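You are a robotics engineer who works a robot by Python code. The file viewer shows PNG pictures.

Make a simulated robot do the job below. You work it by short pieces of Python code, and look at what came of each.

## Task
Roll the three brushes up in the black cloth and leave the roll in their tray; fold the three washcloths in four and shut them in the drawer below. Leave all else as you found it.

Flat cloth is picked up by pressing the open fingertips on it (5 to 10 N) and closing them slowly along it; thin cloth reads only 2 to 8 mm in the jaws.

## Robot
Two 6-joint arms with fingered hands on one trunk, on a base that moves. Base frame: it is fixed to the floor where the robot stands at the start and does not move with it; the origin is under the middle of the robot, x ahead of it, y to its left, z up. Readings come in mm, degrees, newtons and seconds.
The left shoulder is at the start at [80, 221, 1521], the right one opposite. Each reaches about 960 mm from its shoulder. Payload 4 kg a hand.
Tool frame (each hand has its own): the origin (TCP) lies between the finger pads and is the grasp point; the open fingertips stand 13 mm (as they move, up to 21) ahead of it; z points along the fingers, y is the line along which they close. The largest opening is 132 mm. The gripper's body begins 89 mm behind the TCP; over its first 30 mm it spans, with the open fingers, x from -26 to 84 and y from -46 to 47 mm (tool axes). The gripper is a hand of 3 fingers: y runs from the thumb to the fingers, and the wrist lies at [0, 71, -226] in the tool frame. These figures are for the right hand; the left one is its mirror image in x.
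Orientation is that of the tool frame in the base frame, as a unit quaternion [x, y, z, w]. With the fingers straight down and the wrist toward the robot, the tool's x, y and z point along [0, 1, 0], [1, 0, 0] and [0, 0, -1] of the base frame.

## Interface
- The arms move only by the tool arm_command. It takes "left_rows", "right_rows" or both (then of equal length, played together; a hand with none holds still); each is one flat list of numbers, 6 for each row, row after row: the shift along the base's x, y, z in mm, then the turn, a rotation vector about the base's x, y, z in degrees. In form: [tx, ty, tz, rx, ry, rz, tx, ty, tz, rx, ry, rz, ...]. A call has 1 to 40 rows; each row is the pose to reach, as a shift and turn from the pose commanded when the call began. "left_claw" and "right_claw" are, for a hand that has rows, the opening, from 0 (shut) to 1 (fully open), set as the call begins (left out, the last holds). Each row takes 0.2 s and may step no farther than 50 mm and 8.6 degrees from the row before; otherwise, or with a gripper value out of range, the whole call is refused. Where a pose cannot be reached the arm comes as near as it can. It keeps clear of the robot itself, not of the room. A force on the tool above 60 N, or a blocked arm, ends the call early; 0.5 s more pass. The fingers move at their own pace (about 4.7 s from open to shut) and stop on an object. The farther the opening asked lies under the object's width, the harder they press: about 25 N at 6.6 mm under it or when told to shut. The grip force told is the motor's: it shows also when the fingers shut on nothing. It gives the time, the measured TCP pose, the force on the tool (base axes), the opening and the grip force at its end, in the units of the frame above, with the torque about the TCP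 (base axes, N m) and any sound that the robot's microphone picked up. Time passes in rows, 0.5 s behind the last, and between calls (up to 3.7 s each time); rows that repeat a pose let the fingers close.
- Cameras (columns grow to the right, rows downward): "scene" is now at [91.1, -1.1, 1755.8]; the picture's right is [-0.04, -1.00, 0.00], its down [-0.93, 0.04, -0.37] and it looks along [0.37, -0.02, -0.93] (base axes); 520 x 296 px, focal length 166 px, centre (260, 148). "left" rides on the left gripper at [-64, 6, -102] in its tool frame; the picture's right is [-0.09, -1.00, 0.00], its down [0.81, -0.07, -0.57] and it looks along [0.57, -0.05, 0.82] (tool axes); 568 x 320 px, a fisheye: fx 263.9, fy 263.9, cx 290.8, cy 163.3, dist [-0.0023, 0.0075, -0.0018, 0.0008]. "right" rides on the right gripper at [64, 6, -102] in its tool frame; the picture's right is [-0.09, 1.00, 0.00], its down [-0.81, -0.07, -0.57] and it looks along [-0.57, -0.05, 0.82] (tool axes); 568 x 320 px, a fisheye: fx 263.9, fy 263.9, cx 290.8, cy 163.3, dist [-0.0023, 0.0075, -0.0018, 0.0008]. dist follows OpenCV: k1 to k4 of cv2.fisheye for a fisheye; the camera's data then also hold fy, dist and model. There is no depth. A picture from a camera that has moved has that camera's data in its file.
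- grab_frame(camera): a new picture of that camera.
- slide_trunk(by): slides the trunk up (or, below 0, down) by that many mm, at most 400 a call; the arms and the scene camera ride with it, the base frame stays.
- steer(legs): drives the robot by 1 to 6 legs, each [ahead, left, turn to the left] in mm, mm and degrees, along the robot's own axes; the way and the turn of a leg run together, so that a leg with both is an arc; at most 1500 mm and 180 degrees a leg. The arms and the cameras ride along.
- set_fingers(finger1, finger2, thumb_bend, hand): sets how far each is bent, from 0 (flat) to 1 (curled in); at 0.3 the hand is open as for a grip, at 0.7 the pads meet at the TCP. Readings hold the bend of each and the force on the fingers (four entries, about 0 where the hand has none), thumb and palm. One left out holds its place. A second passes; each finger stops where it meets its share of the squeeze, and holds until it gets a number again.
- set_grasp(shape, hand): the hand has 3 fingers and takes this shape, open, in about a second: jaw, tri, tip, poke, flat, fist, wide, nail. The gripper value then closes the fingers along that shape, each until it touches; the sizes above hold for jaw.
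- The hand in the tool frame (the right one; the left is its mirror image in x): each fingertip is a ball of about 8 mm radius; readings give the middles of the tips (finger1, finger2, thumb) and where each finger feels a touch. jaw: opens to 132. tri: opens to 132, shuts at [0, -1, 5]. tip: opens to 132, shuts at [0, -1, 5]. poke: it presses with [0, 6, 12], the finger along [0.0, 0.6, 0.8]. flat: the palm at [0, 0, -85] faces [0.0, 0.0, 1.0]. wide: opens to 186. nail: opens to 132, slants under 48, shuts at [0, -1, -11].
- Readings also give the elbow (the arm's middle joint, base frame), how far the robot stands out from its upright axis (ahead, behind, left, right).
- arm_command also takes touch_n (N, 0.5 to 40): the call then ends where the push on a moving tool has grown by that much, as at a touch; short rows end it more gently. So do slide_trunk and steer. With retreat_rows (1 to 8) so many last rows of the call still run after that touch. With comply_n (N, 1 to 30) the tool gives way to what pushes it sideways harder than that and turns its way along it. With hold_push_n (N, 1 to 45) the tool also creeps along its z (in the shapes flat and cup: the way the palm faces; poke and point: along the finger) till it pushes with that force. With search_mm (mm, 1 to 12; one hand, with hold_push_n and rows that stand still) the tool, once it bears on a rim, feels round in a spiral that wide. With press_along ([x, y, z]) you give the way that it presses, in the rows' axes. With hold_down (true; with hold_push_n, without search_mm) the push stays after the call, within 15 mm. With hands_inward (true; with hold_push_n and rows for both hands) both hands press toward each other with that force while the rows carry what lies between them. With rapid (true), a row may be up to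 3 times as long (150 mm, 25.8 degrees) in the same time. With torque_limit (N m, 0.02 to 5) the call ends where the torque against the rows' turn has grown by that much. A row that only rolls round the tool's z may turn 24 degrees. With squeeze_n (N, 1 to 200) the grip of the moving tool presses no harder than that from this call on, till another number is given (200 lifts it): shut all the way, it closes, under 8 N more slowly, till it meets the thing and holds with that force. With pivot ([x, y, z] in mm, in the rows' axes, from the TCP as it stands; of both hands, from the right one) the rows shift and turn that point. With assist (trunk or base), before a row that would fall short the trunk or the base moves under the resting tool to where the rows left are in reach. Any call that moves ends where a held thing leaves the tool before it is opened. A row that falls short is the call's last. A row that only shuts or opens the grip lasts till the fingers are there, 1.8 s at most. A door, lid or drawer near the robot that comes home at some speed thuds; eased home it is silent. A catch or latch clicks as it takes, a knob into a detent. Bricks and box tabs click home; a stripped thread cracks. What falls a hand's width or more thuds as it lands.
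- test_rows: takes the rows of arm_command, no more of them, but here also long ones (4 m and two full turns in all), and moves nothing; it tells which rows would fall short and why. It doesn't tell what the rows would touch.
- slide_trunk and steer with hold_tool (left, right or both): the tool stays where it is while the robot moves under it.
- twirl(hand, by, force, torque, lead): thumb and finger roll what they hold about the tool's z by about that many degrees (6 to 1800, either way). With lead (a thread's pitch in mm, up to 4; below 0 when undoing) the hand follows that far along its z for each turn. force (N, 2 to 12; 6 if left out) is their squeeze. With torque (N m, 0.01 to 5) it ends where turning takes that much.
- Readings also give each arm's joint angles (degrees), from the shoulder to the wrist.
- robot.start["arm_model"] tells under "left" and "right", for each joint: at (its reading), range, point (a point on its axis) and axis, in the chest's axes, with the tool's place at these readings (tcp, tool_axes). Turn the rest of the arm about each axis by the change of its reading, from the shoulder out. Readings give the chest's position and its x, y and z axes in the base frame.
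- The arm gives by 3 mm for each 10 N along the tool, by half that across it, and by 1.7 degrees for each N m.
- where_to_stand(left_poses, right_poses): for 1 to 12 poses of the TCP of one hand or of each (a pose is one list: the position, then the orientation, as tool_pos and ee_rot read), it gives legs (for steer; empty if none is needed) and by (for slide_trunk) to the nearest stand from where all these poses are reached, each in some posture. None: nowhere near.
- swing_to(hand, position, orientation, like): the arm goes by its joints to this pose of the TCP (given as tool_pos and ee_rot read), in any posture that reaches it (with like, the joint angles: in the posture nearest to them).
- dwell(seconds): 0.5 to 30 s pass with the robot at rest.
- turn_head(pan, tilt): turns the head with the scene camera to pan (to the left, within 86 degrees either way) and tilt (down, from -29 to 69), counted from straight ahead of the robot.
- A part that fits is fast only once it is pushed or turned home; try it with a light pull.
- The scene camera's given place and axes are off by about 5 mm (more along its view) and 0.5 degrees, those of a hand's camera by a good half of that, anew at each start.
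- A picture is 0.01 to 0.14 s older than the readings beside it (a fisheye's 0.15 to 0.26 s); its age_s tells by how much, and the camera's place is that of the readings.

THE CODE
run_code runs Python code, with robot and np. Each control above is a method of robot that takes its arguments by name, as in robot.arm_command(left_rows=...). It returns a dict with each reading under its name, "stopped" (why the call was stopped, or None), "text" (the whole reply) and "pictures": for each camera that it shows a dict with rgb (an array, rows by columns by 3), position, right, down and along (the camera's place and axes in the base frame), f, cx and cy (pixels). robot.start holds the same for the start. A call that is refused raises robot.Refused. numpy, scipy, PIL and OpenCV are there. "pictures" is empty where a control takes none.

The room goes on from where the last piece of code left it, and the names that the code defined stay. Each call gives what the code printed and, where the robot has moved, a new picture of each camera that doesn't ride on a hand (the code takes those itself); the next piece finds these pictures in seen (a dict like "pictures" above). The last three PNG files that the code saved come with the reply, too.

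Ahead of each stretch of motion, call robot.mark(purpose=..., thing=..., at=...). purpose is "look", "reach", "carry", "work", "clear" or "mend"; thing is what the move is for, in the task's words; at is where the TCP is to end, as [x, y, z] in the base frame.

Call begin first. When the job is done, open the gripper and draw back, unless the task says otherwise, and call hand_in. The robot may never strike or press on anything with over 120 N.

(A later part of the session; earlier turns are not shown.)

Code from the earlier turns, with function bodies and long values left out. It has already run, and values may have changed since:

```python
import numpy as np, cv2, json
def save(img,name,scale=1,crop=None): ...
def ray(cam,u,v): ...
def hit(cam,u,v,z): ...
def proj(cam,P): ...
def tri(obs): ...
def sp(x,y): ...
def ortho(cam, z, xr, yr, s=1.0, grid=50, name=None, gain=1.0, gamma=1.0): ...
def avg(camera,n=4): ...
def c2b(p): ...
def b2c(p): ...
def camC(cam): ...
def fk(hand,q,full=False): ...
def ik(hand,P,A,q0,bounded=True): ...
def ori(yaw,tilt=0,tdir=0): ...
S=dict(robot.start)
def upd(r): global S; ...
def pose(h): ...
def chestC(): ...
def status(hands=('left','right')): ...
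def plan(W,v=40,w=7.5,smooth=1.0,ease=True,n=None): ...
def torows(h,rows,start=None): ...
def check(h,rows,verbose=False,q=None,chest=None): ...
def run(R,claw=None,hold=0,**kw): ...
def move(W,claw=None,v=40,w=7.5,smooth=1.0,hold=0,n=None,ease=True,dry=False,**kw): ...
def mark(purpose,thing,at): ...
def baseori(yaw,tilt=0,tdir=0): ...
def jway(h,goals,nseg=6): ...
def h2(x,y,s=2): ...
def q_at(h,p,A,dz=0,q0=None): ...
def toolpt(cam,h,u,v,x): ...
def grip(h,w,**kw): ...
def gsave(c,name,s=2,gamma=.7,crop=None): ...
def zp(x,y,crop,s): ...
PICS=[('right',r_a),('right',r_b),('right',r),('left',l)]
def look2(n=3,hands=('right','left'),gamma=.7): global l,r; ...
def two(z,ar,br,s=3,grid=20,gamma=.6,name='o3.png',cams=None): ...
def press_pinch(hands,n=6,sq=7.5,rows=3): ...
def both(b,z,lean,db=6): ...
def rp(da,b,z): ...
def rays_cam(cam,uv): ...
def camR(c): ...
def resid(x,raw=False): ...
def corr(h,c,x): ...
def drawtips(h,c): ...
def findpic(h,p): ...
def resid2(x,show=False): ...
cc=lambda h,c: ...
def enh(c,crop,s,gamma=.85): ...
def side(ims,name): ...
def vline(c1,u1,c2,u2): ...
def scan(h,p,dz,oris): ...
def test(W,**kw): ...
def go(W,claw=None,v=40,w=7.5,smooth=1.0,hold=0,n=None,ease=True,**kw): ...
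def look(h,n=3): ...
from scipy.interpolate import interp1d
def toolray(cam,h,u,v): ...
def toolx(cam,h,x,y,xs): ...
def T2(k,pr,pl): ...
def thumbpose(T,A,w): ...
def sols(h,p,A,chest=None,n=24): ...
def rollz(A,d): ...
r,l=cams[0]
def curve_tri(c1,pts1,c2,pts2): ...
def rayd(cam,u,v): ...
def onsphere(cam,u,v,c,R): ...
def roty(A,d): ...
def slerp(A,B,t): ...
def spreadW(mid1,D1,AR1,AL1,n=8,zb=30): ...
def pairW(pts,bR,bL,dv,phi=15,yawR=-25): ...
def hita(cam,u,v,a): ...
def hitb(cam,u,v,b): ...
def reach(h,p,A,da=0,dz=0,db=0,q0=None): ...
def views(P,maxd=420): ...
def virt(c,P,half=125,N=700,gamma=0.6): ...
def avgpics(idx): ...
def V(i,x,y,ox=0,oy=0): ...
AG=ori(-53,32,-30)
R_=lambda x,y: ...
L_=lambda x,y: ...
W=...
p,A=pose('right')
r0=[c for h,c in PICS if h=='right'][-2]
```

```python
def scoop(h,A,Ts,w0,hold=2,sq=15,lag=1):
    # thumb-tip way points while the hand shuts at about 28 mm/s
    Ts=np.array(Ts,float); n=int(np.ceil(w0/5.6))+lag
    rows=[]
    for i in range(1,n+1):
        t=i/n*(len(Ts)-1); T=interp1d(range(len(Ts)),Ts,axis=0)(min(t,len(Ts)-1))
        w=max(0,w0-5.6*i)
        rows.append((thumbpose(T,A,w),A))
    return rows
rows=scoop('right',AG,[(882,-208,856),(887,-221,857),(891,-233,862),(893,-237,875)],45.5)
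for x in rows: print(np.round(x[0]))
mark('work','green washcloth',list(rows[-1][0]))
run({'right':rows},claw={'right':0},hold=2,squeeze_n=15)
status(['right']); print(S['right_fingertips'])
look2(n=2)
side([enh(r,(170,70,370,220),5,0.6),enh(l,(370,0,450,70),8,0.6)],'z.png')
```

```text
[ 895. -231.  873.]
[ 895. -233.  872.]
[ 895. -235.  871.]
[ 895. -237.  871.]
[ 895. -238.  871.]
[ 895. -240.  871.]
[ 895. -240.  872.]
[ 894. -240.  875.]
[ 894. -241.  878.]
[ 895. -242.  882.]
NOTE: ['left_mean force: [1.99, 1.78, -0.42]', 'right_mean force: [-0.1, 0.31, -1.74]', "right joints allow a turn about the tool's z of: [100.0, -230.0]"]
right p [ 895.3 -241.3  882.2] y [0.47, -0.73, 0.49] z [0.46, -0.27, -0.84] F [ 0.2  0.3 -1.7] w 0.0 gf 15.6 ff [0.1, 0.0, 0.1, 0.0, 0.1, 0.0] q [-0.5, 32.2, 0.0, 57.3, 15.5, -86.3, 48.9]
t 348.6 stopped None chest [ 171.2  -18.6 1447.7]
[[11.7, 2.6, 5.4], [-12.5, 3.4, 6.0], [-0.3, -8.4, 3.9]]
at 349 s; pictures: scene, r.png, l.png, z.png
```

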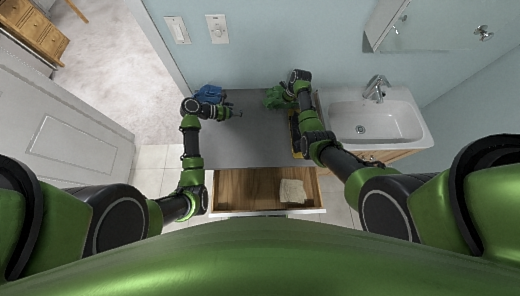

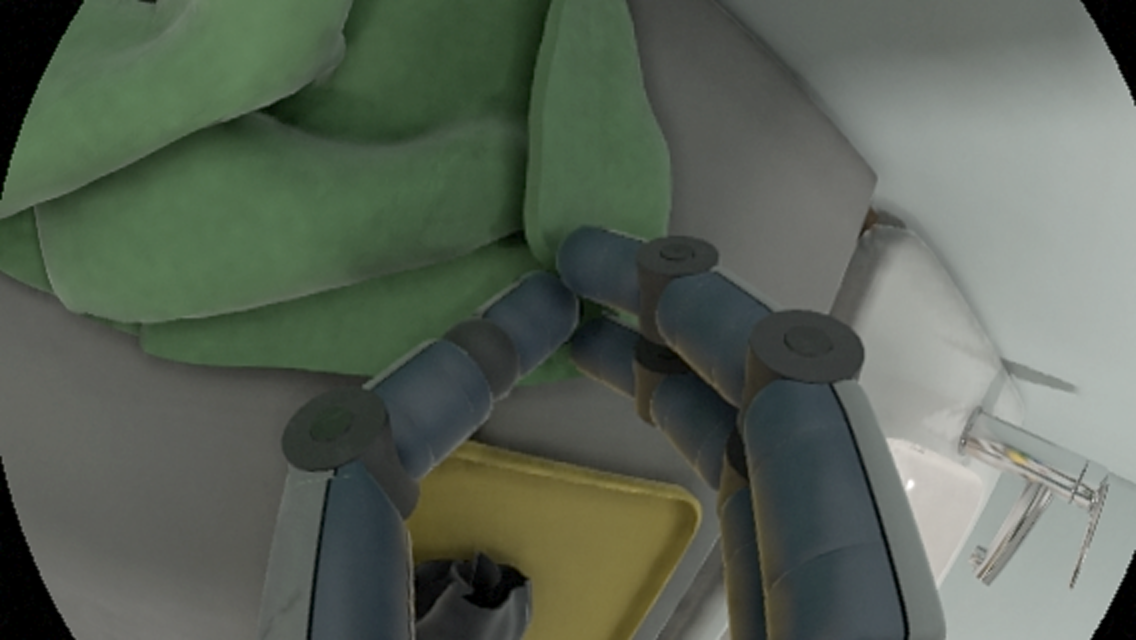

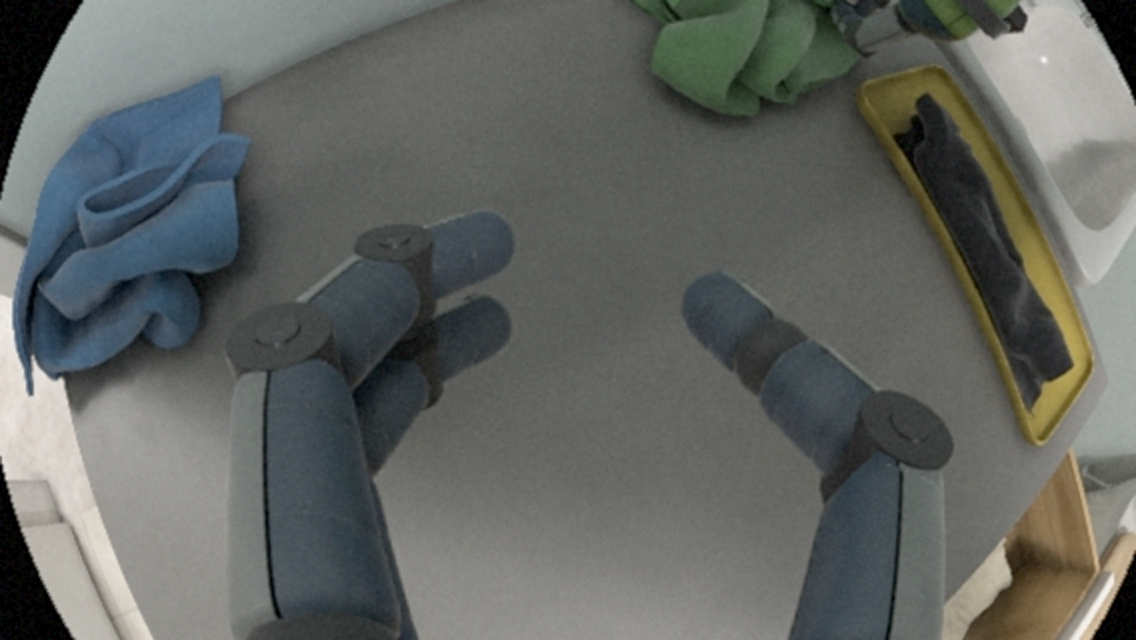

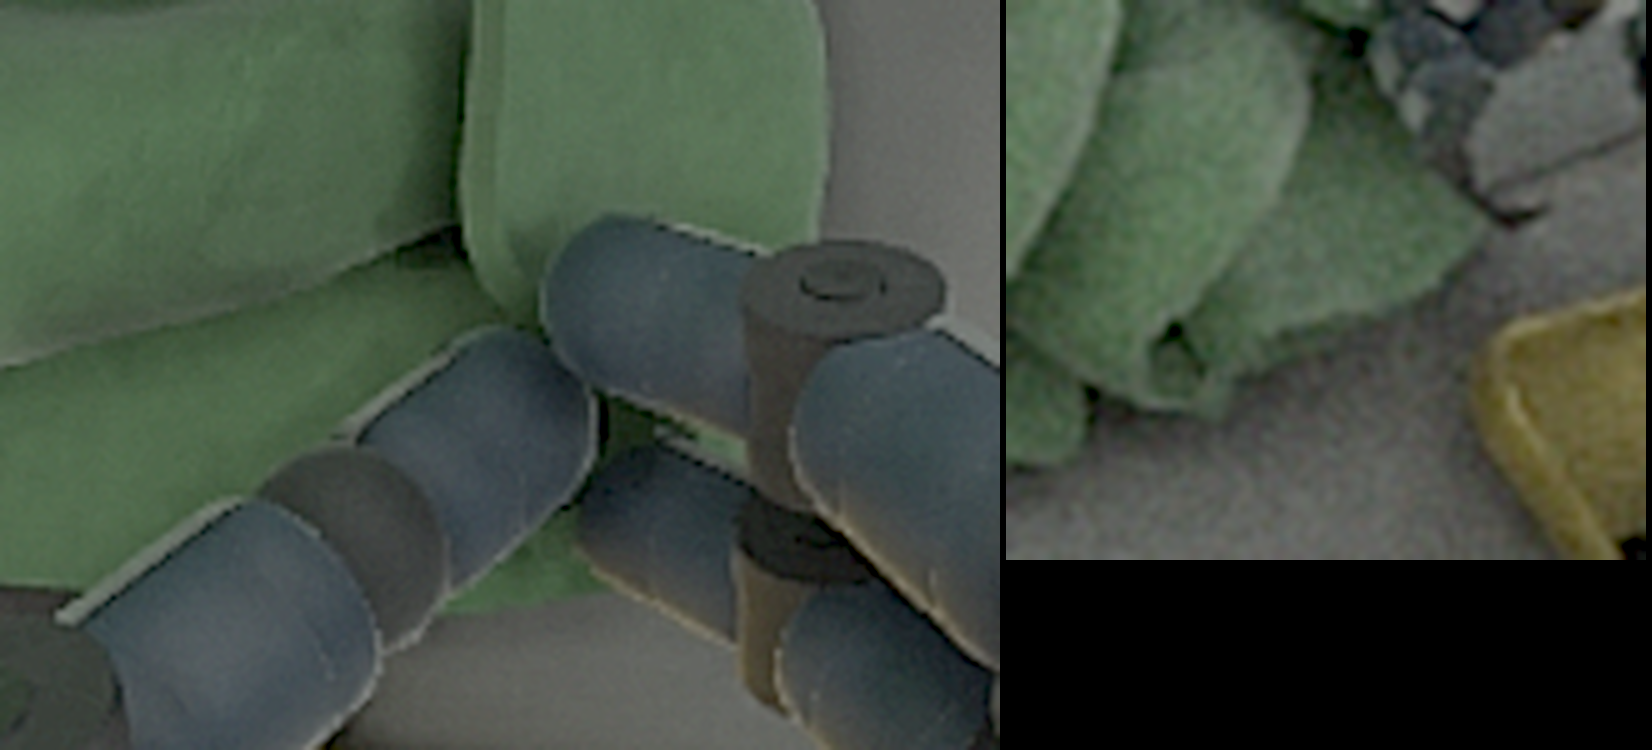

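```python
p,A=pose('right')
mark('mend','green washcloth',list(p+[-14,6,26]))
go({'right':[(p+[-14,6,26],AG)]},v=12)
look2(n=2)
side([enh(r,(170,60,370,210),5,0.6),enh(l,(370,0,450,70),8,0.6)],'z.png')
```

```text
NOTE: ["right joints allow a turn about the tool's z of: [110.0, -240.0]"]
at 350 s; pictures: scene, r.png, l.png, z.png
```

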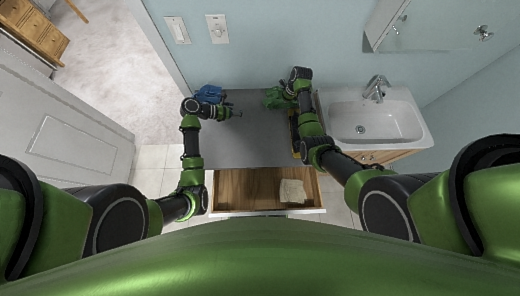

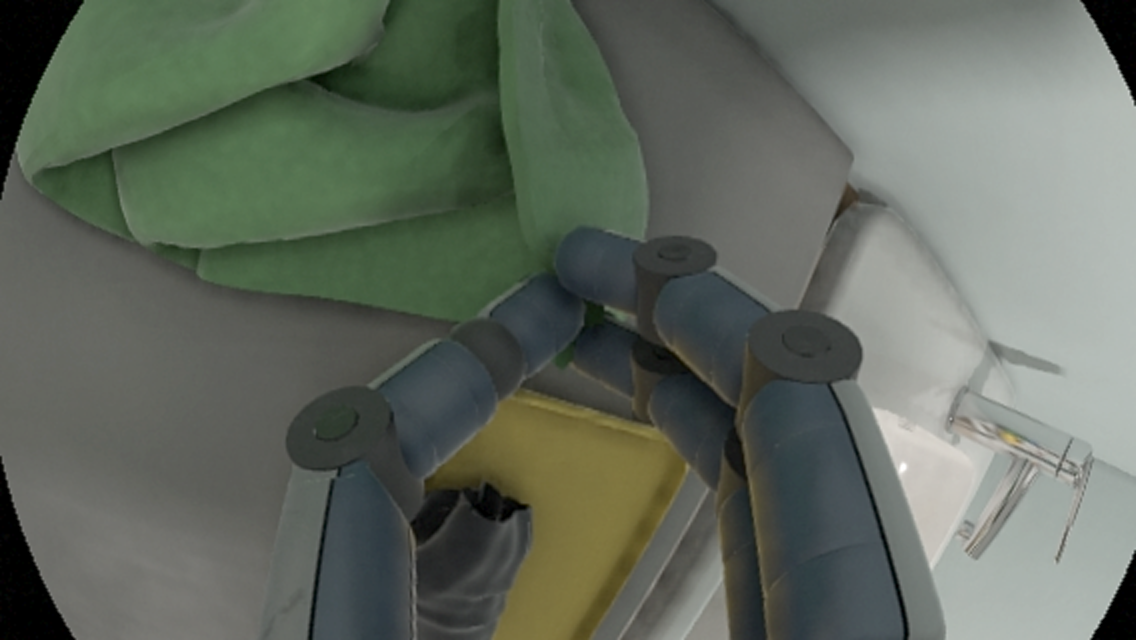

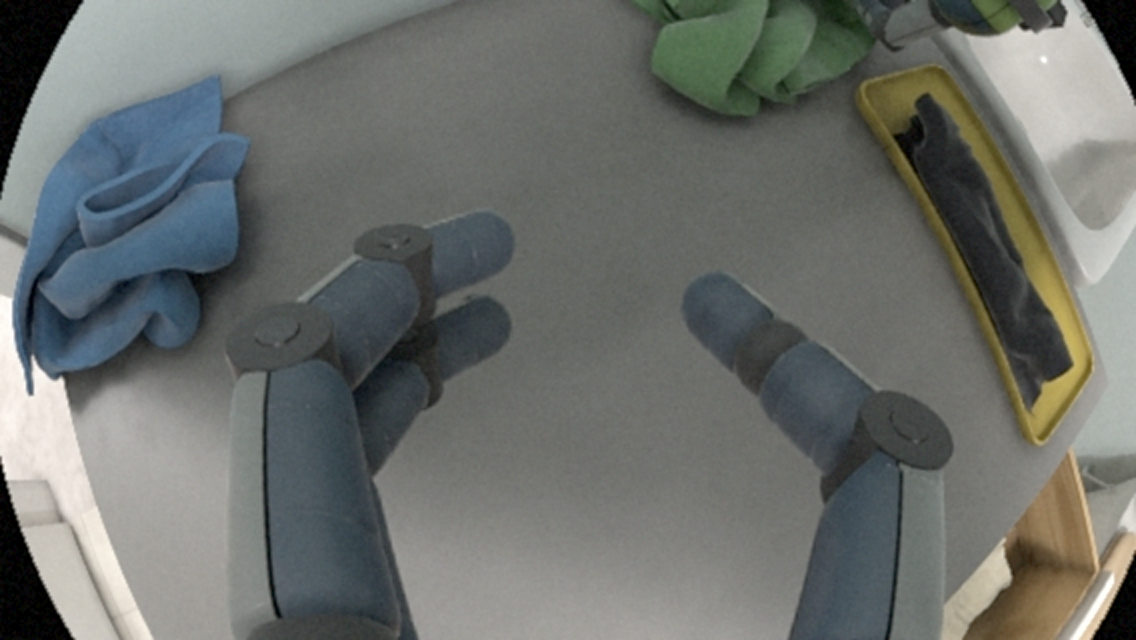

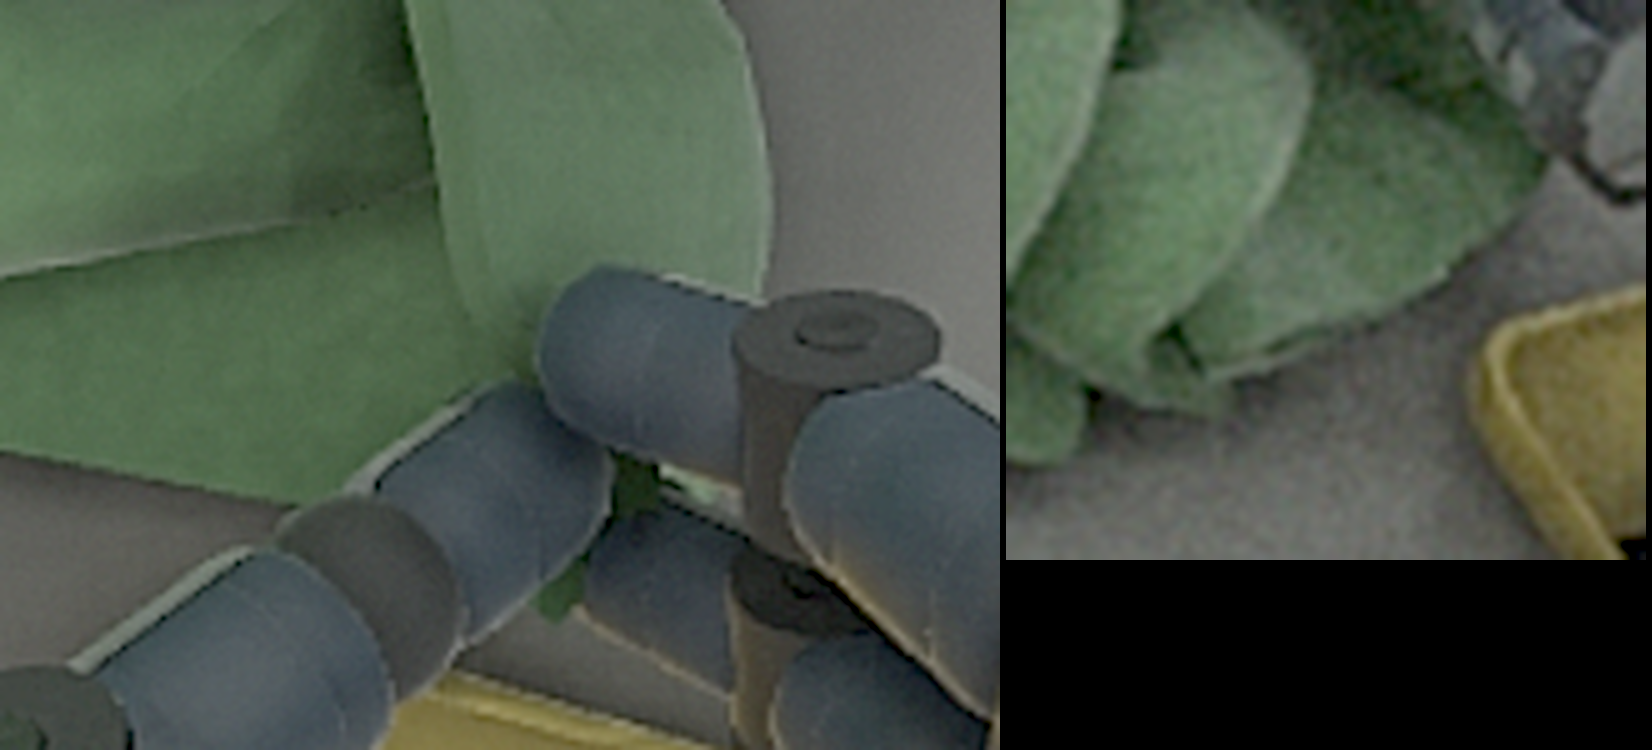

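```python
status()
cp,cA=chestC()
for da,db,dz in [(0,0,0),(40,0,0),(0,0,-100),(40,0,-100),(40,-80,-60),(0,-100,-100)]:
    print(da,db,dz)
    for yaw,tilt,td in [(70,45,-20),(70,55,-20),(60,45,-30),(80,40,-10),(45,50,-25)]:
        A=ori(yaw,tilt,td)
        print('   ',(yaw,tilt,td),reach('left',(990,-95,858),A,da,dz,db,q0=[-10,40,0,40,40,-70,60]), 'cam a',round((np.array([990,-95,858])+A@[-84,6,-102])[0]),'y',np.round(A[:,1],2))
```

```text
left p [759.8  71.7 985.2] y [0.52, 0.85, -0.07] z [0.61, -0.43, -0.67] F [ 2.5  1.4 -0.1] w 40.0 gf 0.1 ff [0.0, 0.0, 0.0, 0.0, 0.0, 0.1] q [3.5, 5.1, 0.0, 100.4, 61.8, -93.1, 49.0]
right p [ 880.9 -235.2  908.6] y [0.48, -0.73, 0.48] z [0.46, -0.26, -0.85] F [-0.4 -0.3 -2.3] w 0.0 gf 14.8 ff [0.1, 0.1, 0.0, 0.1, 0.1, 0.1] q [-1.1, 29.4, 0.0, 66.3, 15.5, -92.7, 51.3]
t 349.8 stopped None chest [ 171.1  -18.5 1447.7]
0 0 0
    (70, 45, -20) (array([-17.,  50.,   0.,  12.,  71., -41.,  23.]), 46.9) cam a 980 y [0.3 0.9 0. ]
    (70, 55, -20) (array([-17.,  48.,   0.,  12.,  82., -39.,   8.]), 44.6) cam a 959 y [0.3 0.9 0. ]
    (60, 45, -30) (array([-16.,  50.,   0.,  12.,  68., -48.,  19.]), 56.8) cam a 982 y [0.5 0.9 0. ]
    (80, 40, -10) (array([-19.,  51.,   0.,  12.,  68., -34.,  35.]), 43.4) cam a 990 y [0.2 1.  0. ]
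    (45, 50, -25) (array([-17.,  50.,   0.,  12.,  57., -46.,  11.]), 50.8) cam a 957 y [0.6 0.8 0.3]
40 0 0
    (70, 45, -20) (array([-18.,  48.,   0.,  12.,  72., -43.,  22.]), 17.7) cam a 980 y [0.3 0.9 0. ]
    (70, 55, -20) (array([-18.,  46.,   0.,  12.,  85., -41.,   5.]), 16.0) cam a 959 y [0.3 0.9 0. ]
    (60, 45, -30) (array([-16.,  49.,   0.,  12.,  68., -51.,  18.]), 28.5) cam a 982 y [0.5 0.9 0. ]
    (80, 40, -10) (array([-20.,  49.,   0.,  12.,  68., -36.,  36.]), 13.7) cam a 990 y [0.2 1.  0. ]
    (45, 50, -25) (array([-17.,  49.,   0.,  12.,  58., -48.,  10.]), 21.9) cam a 957 y [0.6 0.8 0.3]
0 0 -100
    (70, 45, -20) (array([-16.,  56.,   0.,  15.,  63., -50.,  34.]), 0.0) cam a 980 y [0.3 0.9 0. ]
    (70, 55, -20) (array([-16.,  46.,   0.,  29.,  68., -48.,  27.]), 0.0) cam a 959 y [0.3 0.9 0. ]
    (60, 45, -30) (array([-14.,  57.,   0.,  12.,  63., -57.,  26.]), 12.4) cam a 982 y [0.5 0.9 0. ]
    (80, 40, -10) (array([-18.,  53.,   0.,  23.,  53., -45.,  55.]), 0.0) cam a 990 y [0.2 1.  0. ]
    (45, 50, -25) (array([-15.,  57.,   0.,  12.,  53., -56.,  17.]), 5.3) cam a 957 y [0.6 0.8 0.3]
40 0 -100
    (70, 45, -20) (array([-17.,  39.,   0.,  48.,  53., -57.,  51.]), 0.0) cam a 980 y [0.3 0.9 0. ]
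    (70, 55, -20) (array([-17.,  34.,   0.,  51.,  61., -51.,  39.]), 0.0) cam a 959 y [0.3 0.9 0. ]
    (60, 45, -30) (array([-15.,  43.,   0.,  39.,  57., -65.,  40.]), 0.0) cam a 982 y [0.5 0.9 0. ]
    (80, 40, -10) (array([-20.,  39.,   0.,  49.,  44., -52.,  68.]), 0.0) cam a 990 y [0.2 1.  0. ]
    (45, 50, -25) (array([-16.,  41.,   0.,  44.,  47., -66.,  32.]), 0.0) cam a 957 y [0.6 0.8 0.3]
40 -80 -60
    (70, 45, -20) (array([-10.,  36.,   0.,  45.,  57., -61.,  42.]), 0.0) cam a 980 y [0.3 0.9 0. ]
    (70, 55, -20) (array([ -9.,  32.,   0.,  47.,  66., -55.,  29.]), 0.0) cam a 959 y [0.3 0.9 0. ]
    (60, 45, -30) (array([ -7.,  42.,   0.,  34.,  60., -68.,  30.]), 0.0) cam a 982 y [0.5 0.9 0. ]
    (80, 40, -10) (array([-12.,  35.,   0.,  49.,  50., -55.,  58.]), 0.0) cam a 990 y [0.2 1.  0. ]
    (45, 50, -25) (array([ -9.,  39.,   0.,  41.,  49., -68.,  22.]), 0.0) cam a 957 y [0.6 0.8 0.3]
0 -100 -100
    (70, 45, -20) (array([ -7.,  44.,   0.,  38.,  57., -63.,  41.]), 0.0) cam a 980 y [0.3 0.9 0. ]
    (70, 55, -20) (array([ -7.,  39.,   0.,  42.,  65., -58.,  30.]), 0.0) cam a 959 y [0.3 0.9 0. ]
    (60, 45, -30) (array([ -5.,  57.,   0.,  12.,  62., -66.,  22.]), 0.4) cam a 982 y [0.5 0.9 0. ]
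    (80, 40, -10) (array([-10.,  43.,   0.,  42.,  50., -58.,  57.]), 0.0) cam a 990 y [0.2 1.  0. ]
    (45, 50, -25) (array([ -6.,  48.,   0.,  32.,  50., -70.,  20.]), 0.0) cam a 957 y [0.6 0.8 0.3]
at 350 s; pictures: none, as the robot has not moved
```

```python
AGL=ori(70,52,-20); AR2=ori(-45,52,-15)
W={'right':[(np.array([868,-232,935.]),slerp(AG,AR2,.5)),(np.array([852,-228,965.]),AR2)],
   'left':[(np.array([830,20,975.]),ori(65,50,-27)),(np.array([895,-35,945.]),AGL)]}
print(test(W,v=30)[1], reach('right',(852,-228,965),AR2,0,-110))
mark('reach','green washcloth',[990,-95,858])
go(W,v=30,claw={'left':32})
upd(robot.slide_trunk(by=-110,hold_tool='both'))
status(); look2(n=3)
```

```text
['every row is in reach'] (array([  -2.,   18.,    0.,  106.,   14., -103.,   44.]), 0.0)
NOTE: ["left joints allow a turn about the tool's z of: [260.0, -80.0]", "right joints allow a turn about the tool's z of: [110.0, -230.0]"]
left p [895.4 -35.8 946.2] y [0.34, 0.94, -0.0] z [0.74, -0.27, -0.62] F [ 2.6 -0.1 -0.6] w 32.2 gf 0.0 ff [0.0, 0.0, 0.0, 0.0, 0.0, 0.0] q [-12.5, 22.7, 0.0, 87.0, 49.4, -70.9, 62.7]
right p [ 852.4 -228.8  966. ] y [0.39, -0.62, 0.68] z [0.76, -0.21, -0.62] F [ 0.2 -0.2 -1.8] w 0.0 gf 14.8 ff [0.0, 0.0, 0.1, 0.0, 0.0, 0.0] q [-1.6, 18.2, 0.0, 106.1, 13.6, -103.1, 43.5]
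t 354.6 stopped None chest [ 171.3  -19.  1338.4]
at 355 s; pictures: scene, r.png, l.png
```

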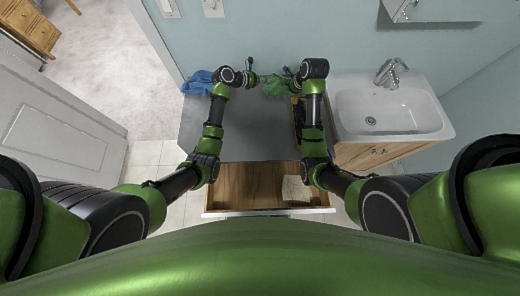

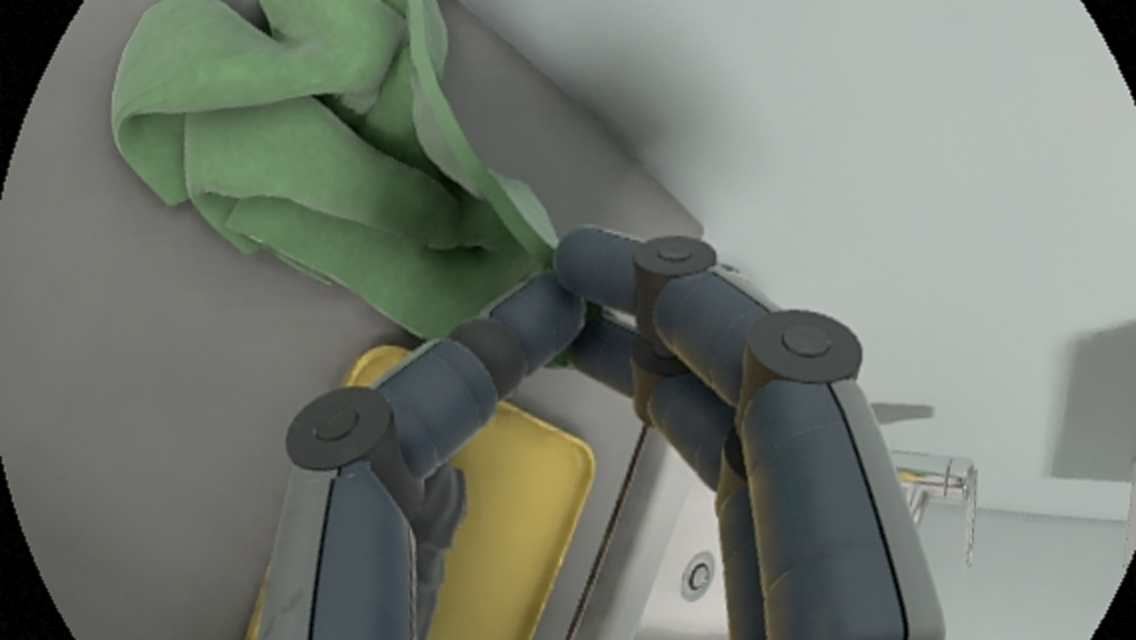

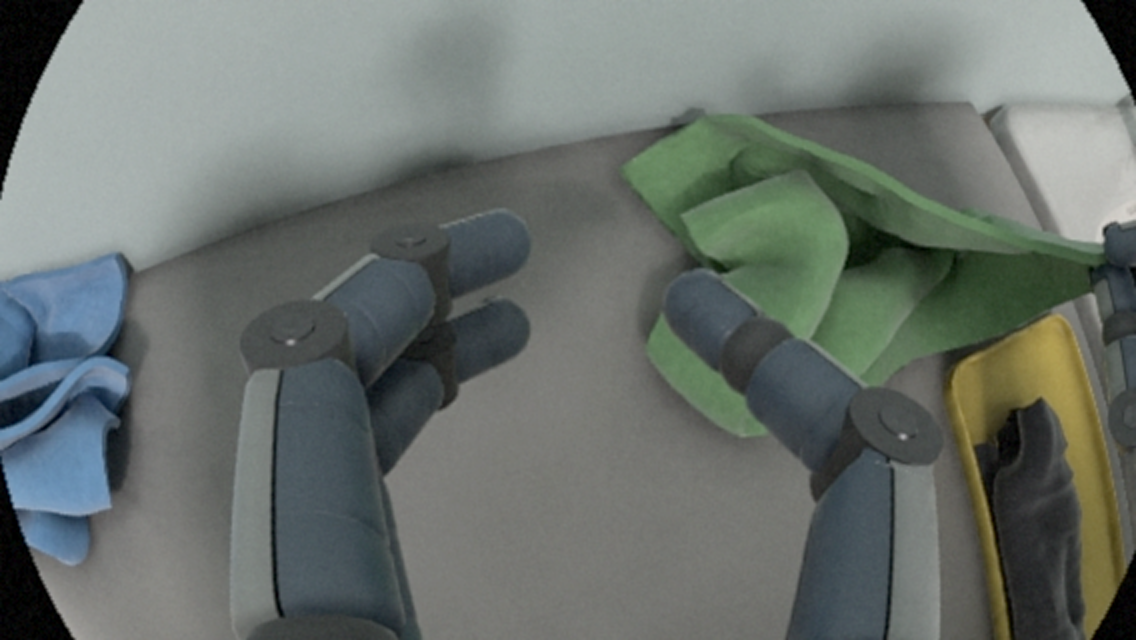

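```python
side([enh(l,(295,45,435,150),9,0.6)],'z.png')
for q in [(622,170),(660,222),(690,258),(665,140),(708,117),(682,213)]:
    print(q,[np.round(hit(l,*h2(*q),z)) for z in (843,850,860,875)])
print('wall',hit(l,*h2(600,137),840.5),l['position'])
```

```text
(622, 170) [array([990., -91., 843.]), array([986., -88., 850.]), array([980., -85., 860.]), array([971., -79., 875.])]
(660, 222) [array([958., -99., 843.]), array([955., -96., 850.]), array([950., -93., 860.]), array([944., -87., 875.])]
(690, 258) [array([ 937., -107.,  843.]), array([ 934., -104.,  850.]), array([ 931., -100.,  860.]), array([926., -93., 875.])]
(665, 140) [array([1004., -119.,  843.]), array([ 999., -116.,  850.]), array([ 992., -111.,  860.]), array([ 983., -104.,  875.])]
(708, 117) [array([1014., -150.,  843.]), array([1010., -145.,  850.]), array([1002., -139.,  860.]), array([ 992., -130.,  875.])]
(682, 213) [array([ 960., -112.,  843.]), array([ 957., -109.,  850.]), array([ 952., -104.,  860.]), array([946., -97., 875.])]
wall [1014.3  -87.2  840.5] [ 860.6  -13.2 1061. ]
at 355 s; pictures: z.png
```

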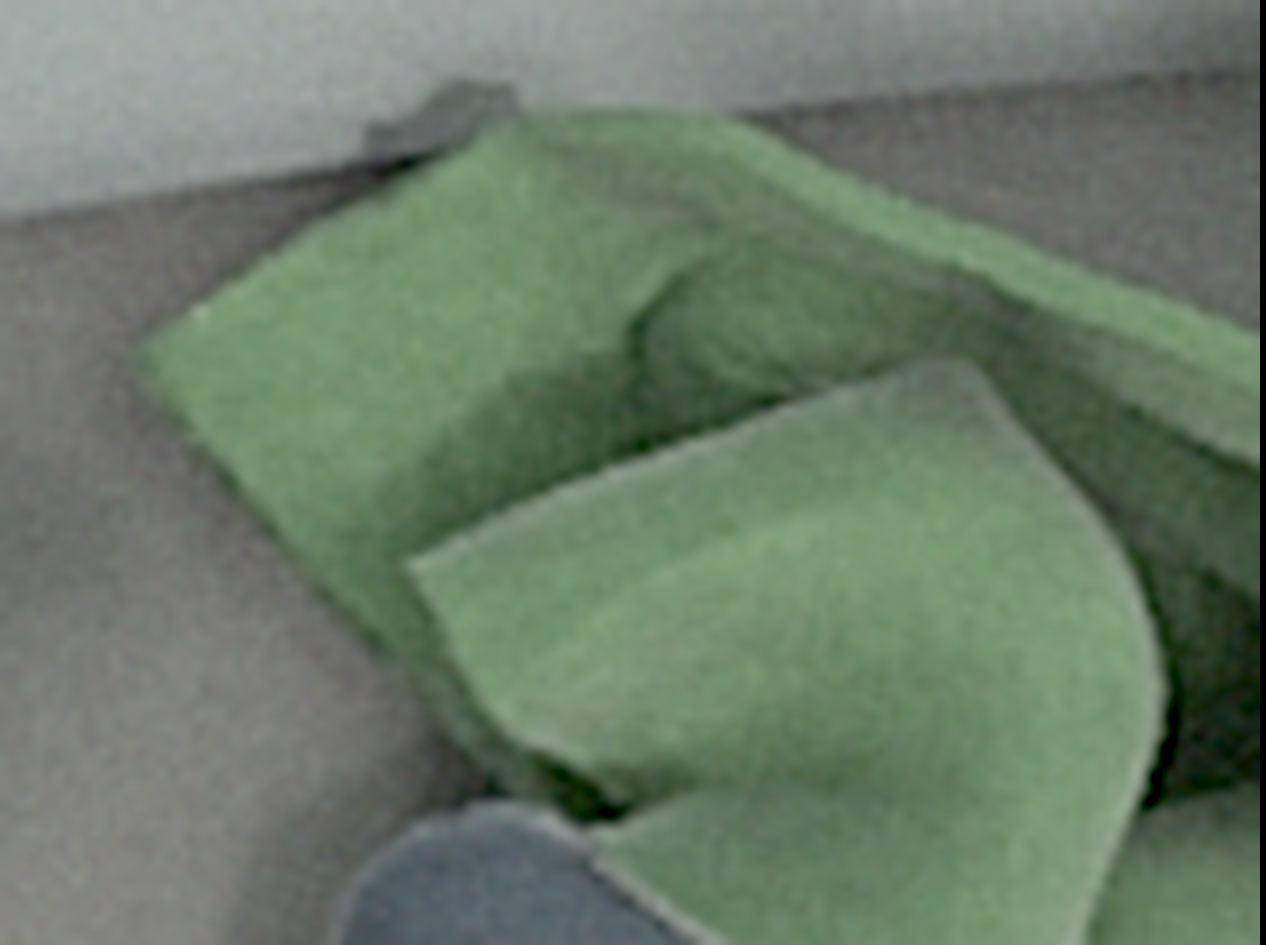

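```python
cp,cA=chestC()
for yaw,tilt,td in [(90,38,11),(88,36,8),(84,38,5),(80,38,0)]:
    A=ori(yaw,tilt,td); P=thumbpose((987,-126,853),A,22)
    print((yaw,tilt,td),np.round(P),reach('left',P,A),'lo',np.round(P+A@[12,19,5]),'up',np.round(P+A@[-12,19,5]),'cam',np.round(P+A@[-84,6,-102]),'joint',np.round(P+A@[0,-41,-23]))
```

```text
(90, 38, 11) [ 984. -108.  858.] (array([-24.,  53.,   0.,  26.,  29., -38.,  84.]), 0.0) lo [977. -88. 849.] up [996. -89. 864.] cam [ 989. -117.  990.] joint [ 972. -151.  872.]
(88, 36, 8) [ 985. -107.  858.] (array([-23.,  56.,   0.,  21.,  34., -40.,  79.]), 0.0) lo [978. -87. 849.] up [997. -89. 863.] cam [ 994. -115.  990.] joint [ 971. -150.  873.]
(84, 38, 5) [ 986. -107.  858.] (array([-23.,  54.,   0.,  25.,  35., -42.,  74.]), 0.0) lo [981. -87. 849.] up [1000.  -90.  864.] cam [ 990. -117.  990.] joint [ 969. -149.  872.]
(80, 38, 0) [ 987. -107.  858.] (array([-21.,  55.,   0.,  23.,  40., -44.,  66.]), 0.0) lo [984. -86. 849.] up [1002.  -91.  864.] cam [ 990. -116.  990.] joint [ 967. -148.  872.]
at 355 s; pictures: none, as the robot has not moved
```

```python
AP=ori(86,38,7)
W={'left':[(np.array([965,-85,915.]),slerp(pose('left')[1],AP,.8)),(np.array([987,-105,885.]),AP),(np.array([986,-110,862.]),AP)]}
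go(W,v=25,claw={'left':23})
status(['left']); look2(n=2,hands=('left',))
```

```text
NOTE: ["left joints allow a turn about the tool's z of: [10.0, -40.0]"]
left p [ 985.7 -109.5  861.7] y [0.03, 0.99, 0.12] z [0.61, 0.07, -0.79] F [ 2.7 -1.  -0.2] w 23.8 gf 0.1 ff [0.1, 0.1, 0.0, 0.1, 0.0, 0.0] q [-23.4, 52.4, 0.0, 28.8, 31.9, -42.2, 78.9]
t 357.5 stopped None chest [ 171.6  -19.5 1338.6]
at 358 s; pictures: scene, l.png
```

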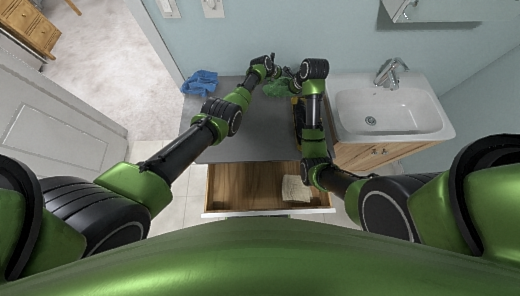

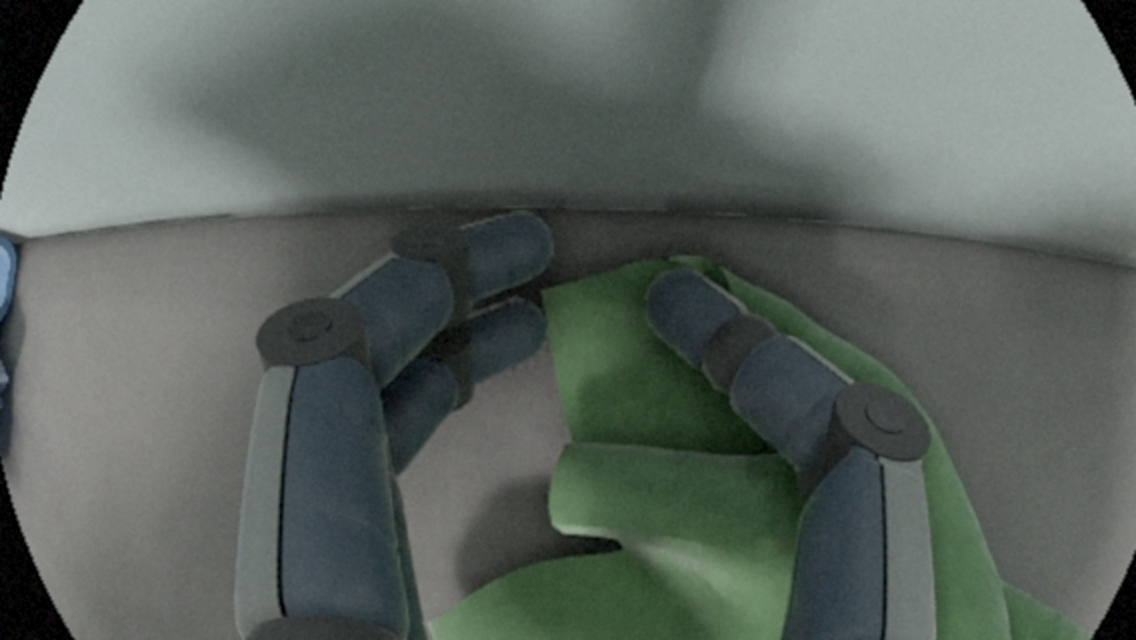

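```python
print(hit(l,*h2(542,291),846),hit(l,*h2(555,350),845))
mark('work','green washcloth',[982,-116,857])
run({'left':[(np.array([983,-115,861.]),AP),(np.array([982,-116,858.5]),AP)]})
run({'left':[pose('left')]*3},hold_push_n=4,press_along=[0,0,-1])
print(pose('left')[0],S['left_finger forces'])
run({'left':[pose('left')]*2},claw={'left':0},hold_push_n=4,press_along=[0,0,-1],squeeze_n=7.5)
status(['left']); print(S['left_fingertips']); look2(n=2,hands=('left',))
```

```text
[990.  -94.9 846. ] [974.6 -98.9 845. ]
NOTE: ["left joints allow a turn about the tool's z of: [10.0, -40.0]"]
NOTE: ['left_mean force: [2.22, 0.36, 2.74]', 'left_touch: [-, [16.5, 18.5, 13.6], -]', 'right_mean force: [-0.09, -0.01, -1.86]', "left joints allow a turn about the tool's z of: [0.0, -40.0]"]
[ 982.1 -116.7  858.6] [0.1, 3.0, 0.0, 0.0, 0.0, 0.1]
NOTE: ['left_mean force: [3.46, 1.68, 3.82]', 'left_touch: [-, [16.8, 10.8, 16.2], -]', 'right_mean force: [-0.12, -0.11, -1.92]', "left joints allow a turn about the tool's z of: [10.0, -40.0]"]
left p [ 982.4 -116.5  861.4] y [0.03, 0.99, 0.12] z [0.61, 0.08, -0.79] F [4.2 0.4 3.1] w 0.0 gf 6.5 ff [0.0, 3.8, 0.0, 0.0, 0.0, 0.1] q [-24.1, 53.1, 0.0, 27.5, 31.4, -41.7, 79.6]
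t 361.5 stopped None chest [ 171.2  -19.4 1338.6]
[[-11.7, 2.1, 5.7], [11.6, 11.3, 6.4], [-0.3, -4.2, 4.8]]
at 362 s; pictures: scene, l.png
```

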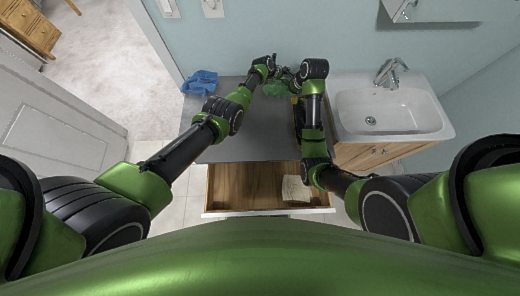

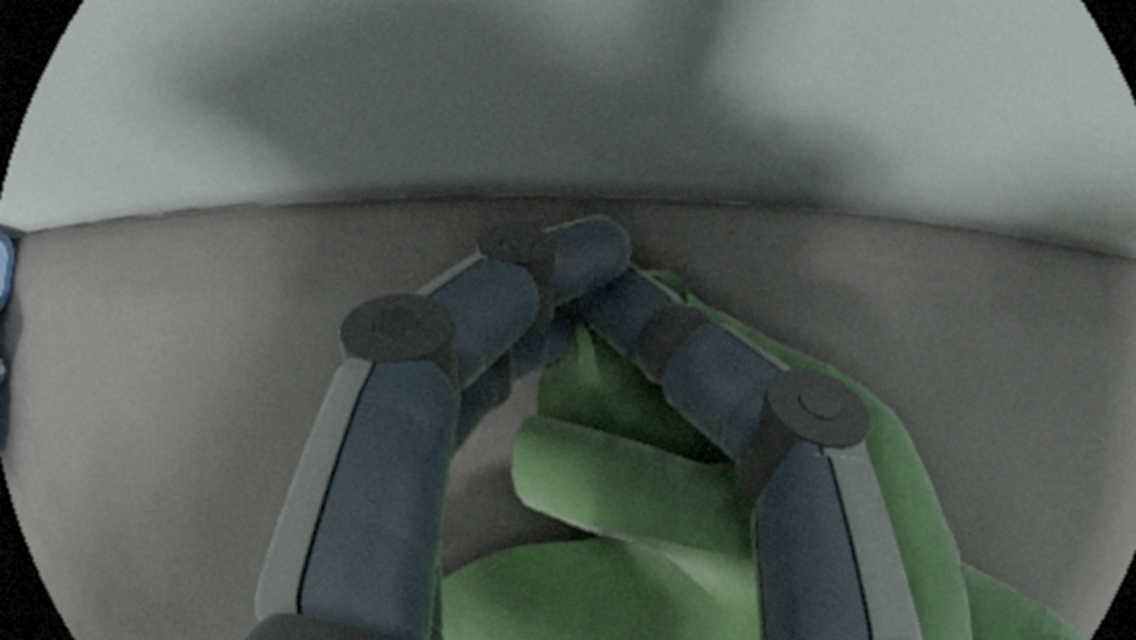

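```python
p,A=pose('left')
run({'left':[(p+[0,0,-0.5],A)]*3},claw={'left':0},squeeze_n=15)
print(S['left_fingertips'])
go({'left':[(p+[-2,6,12],A),(p+[-12,25,35],A)]},v=12)
status(); print(S['left_fingertips']); look2(n=2)
```

```text
NOTE: ['left_mean force: [3.53, 1.42, 3.77]', 'left_touch: [-, [15.4, 10.3, 15.8], -]', 'right_mean force: [-0.11, -0.12, -1.89]', "left joints allow a turn about the tool's z of: [10.0, -40.0]"]
[[-11.9, 0.9, 5.2], [11.6, 11.3, 6.4], [-0.3, -4.2, 4.8]]
NOTE: ["left joints allow a turn about the tool's z of: [50.0, -50.0]"]
left p [969.9 -91.5 894.3] y [0.03, 0.99, 0.12] z [0.61, 0.08, -0.79] F [ 2.3 -0.4 -1.3] w 0.0 gf 7.4 ff [0.1, 0.1, 0.0, 0.0, 0.0, 0.0] q [-22.5, 44.2, 0.0, 50.1, 26.4, -54.3, 87.2]
right p [ 852.3 -229.1  965. ] y [0.38, -0.62, 0.68] z [0.76, -0.21, -0.61] F [ 0.   0.1 -1.7] w 0.0 gf 15.2 ff [0.0, 0.0, 0.0, 0.0, 0.0, 0.0] q [-1.7, 18.0, 0.0, 106.1, 13.5, -103.0, 43.4]
t 364.5 stopped None chest [ 171.6  -19.5 1338.6]
[[-12.1, 1.5, 6.7], [11.6, 11.3, 6.4], [-0.3, -4.2, 4.8]]
at 364 s; pictures: scene, r.png, l.png
```

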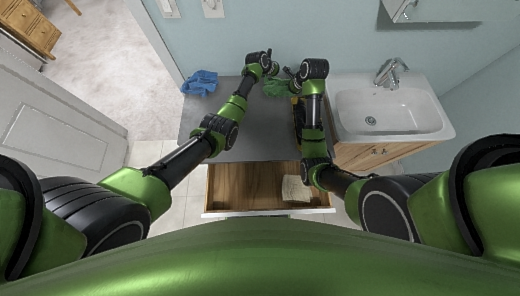

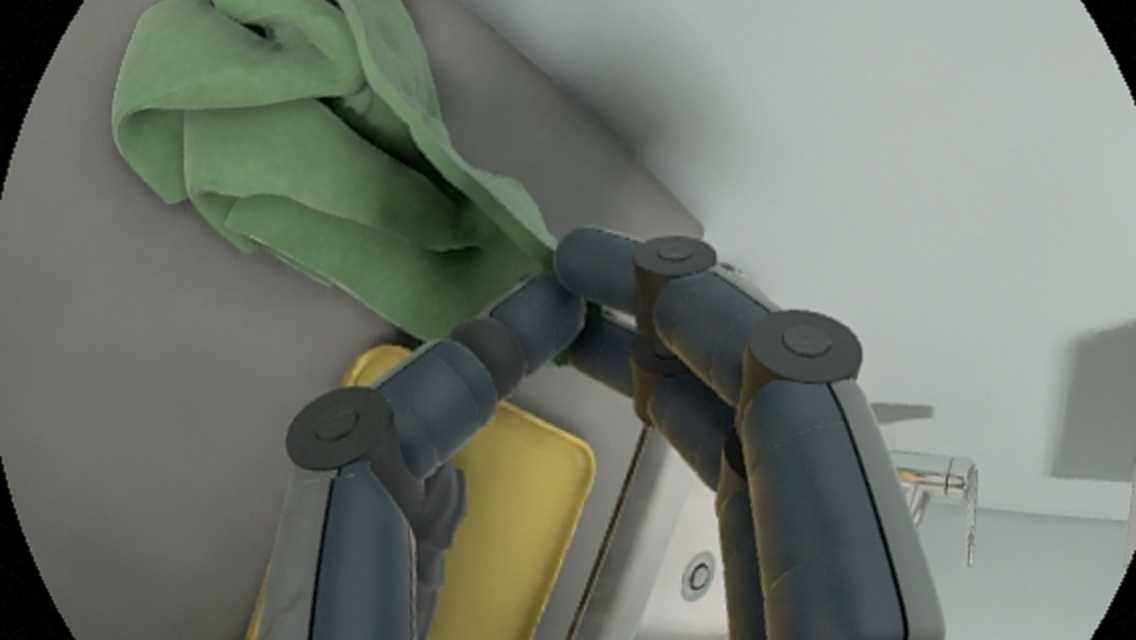

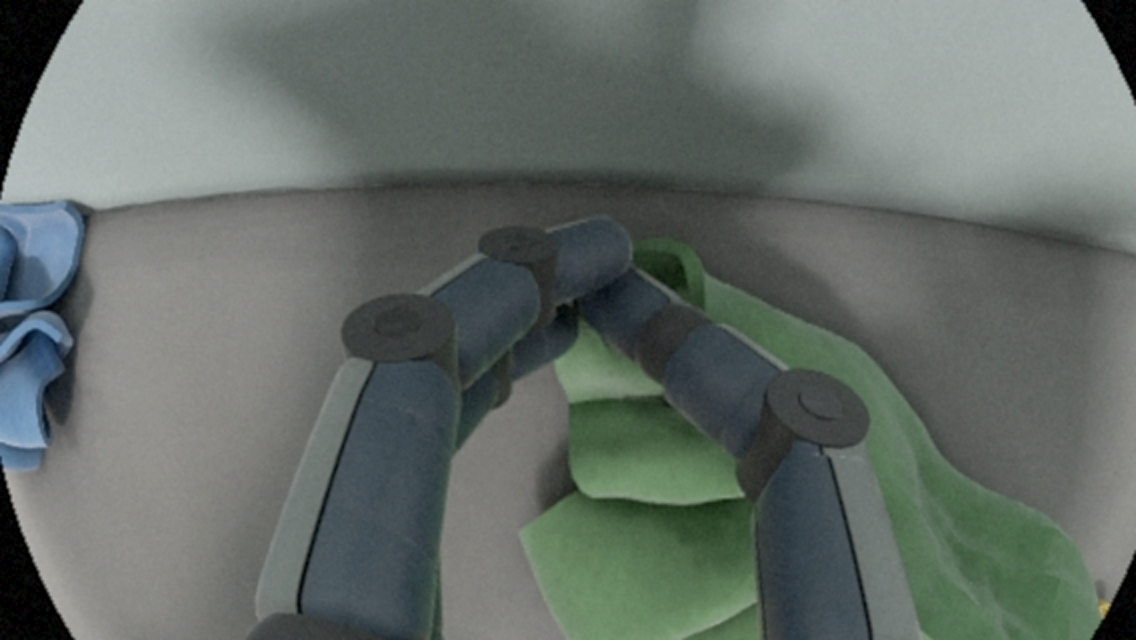

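```python
pr,Ar=pose('right'); pl,Al=pose('left')
AL1=ori(25,66,-5); AR1=ori(-25,66,5)
W={'left':[(np.array([945,-35,945.]),slerp(Al,AL1,.33)),(np.array([890,30,985.]),slerp(Al,AL1,.67)),(np.array([820,85,1010.]),AL1)],
   'right':[(np.array([850,-205,985.]),slerp(Ar,AR1,.33)),(np.array([840,-170,1000.]),slerp(Ar,AR1,.67)),(np.array([820,-135,1010.]),AR1)]}
print(test(W,v=30)[1],[round(np.linalg.norm(a[0]-b[0])) for a,b in zip(W['left'],W['right'])])
mark('work','green washcloth',[820,85,1150])
go(W,v=30,claw={'left':0,'right':0},squeeze_n=16)
upd(robot.slide_trunk(by=140))
status(); look2(n=1)
sc=look('scene'); side([enh(sc,(190,50,330,150),9)],'z.png')
```

```text
['every row is in reach'] [199, 207, 220]
NOTE: ["left joints allow a turn about the tool's z of: [210.0, -130.0]", "right joints allow a turn about the tool's z of: [130.0, -210.0]"]
left p [ 820.5   85.6 1149.2] y [0.4, 0.47, 0.79] z [0.91, -0.09, -0.41] F [ 4.3 -1.1 -1.1] w 0.0 gf 7.2 ff [0.0, 0.0, 0.1, 0.0, 0.1, 0.1] q [-9.4, 10.7, 0.0, 117.6, 17.0, -96.7, 29.6]
right p [ 820.4 -133.7 1148.9] y [0.39, -0.47, 0.79] z [0.91, 0.08, -0.4] F [ 0.   0.  -1.8] w 0.0 gf 15.9 ff [0.0, 0.1, 0.0, 0.0, 0.0, 0.0] q [-7.9, 10.2, 0.0, 118.1, 17.3, -96.8, 28.8]
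t 369.5 stopped None chest [ 170.8  -18.7 1477.6]
at 371 s; pictures: scene, r.png, l.png, z.png
```

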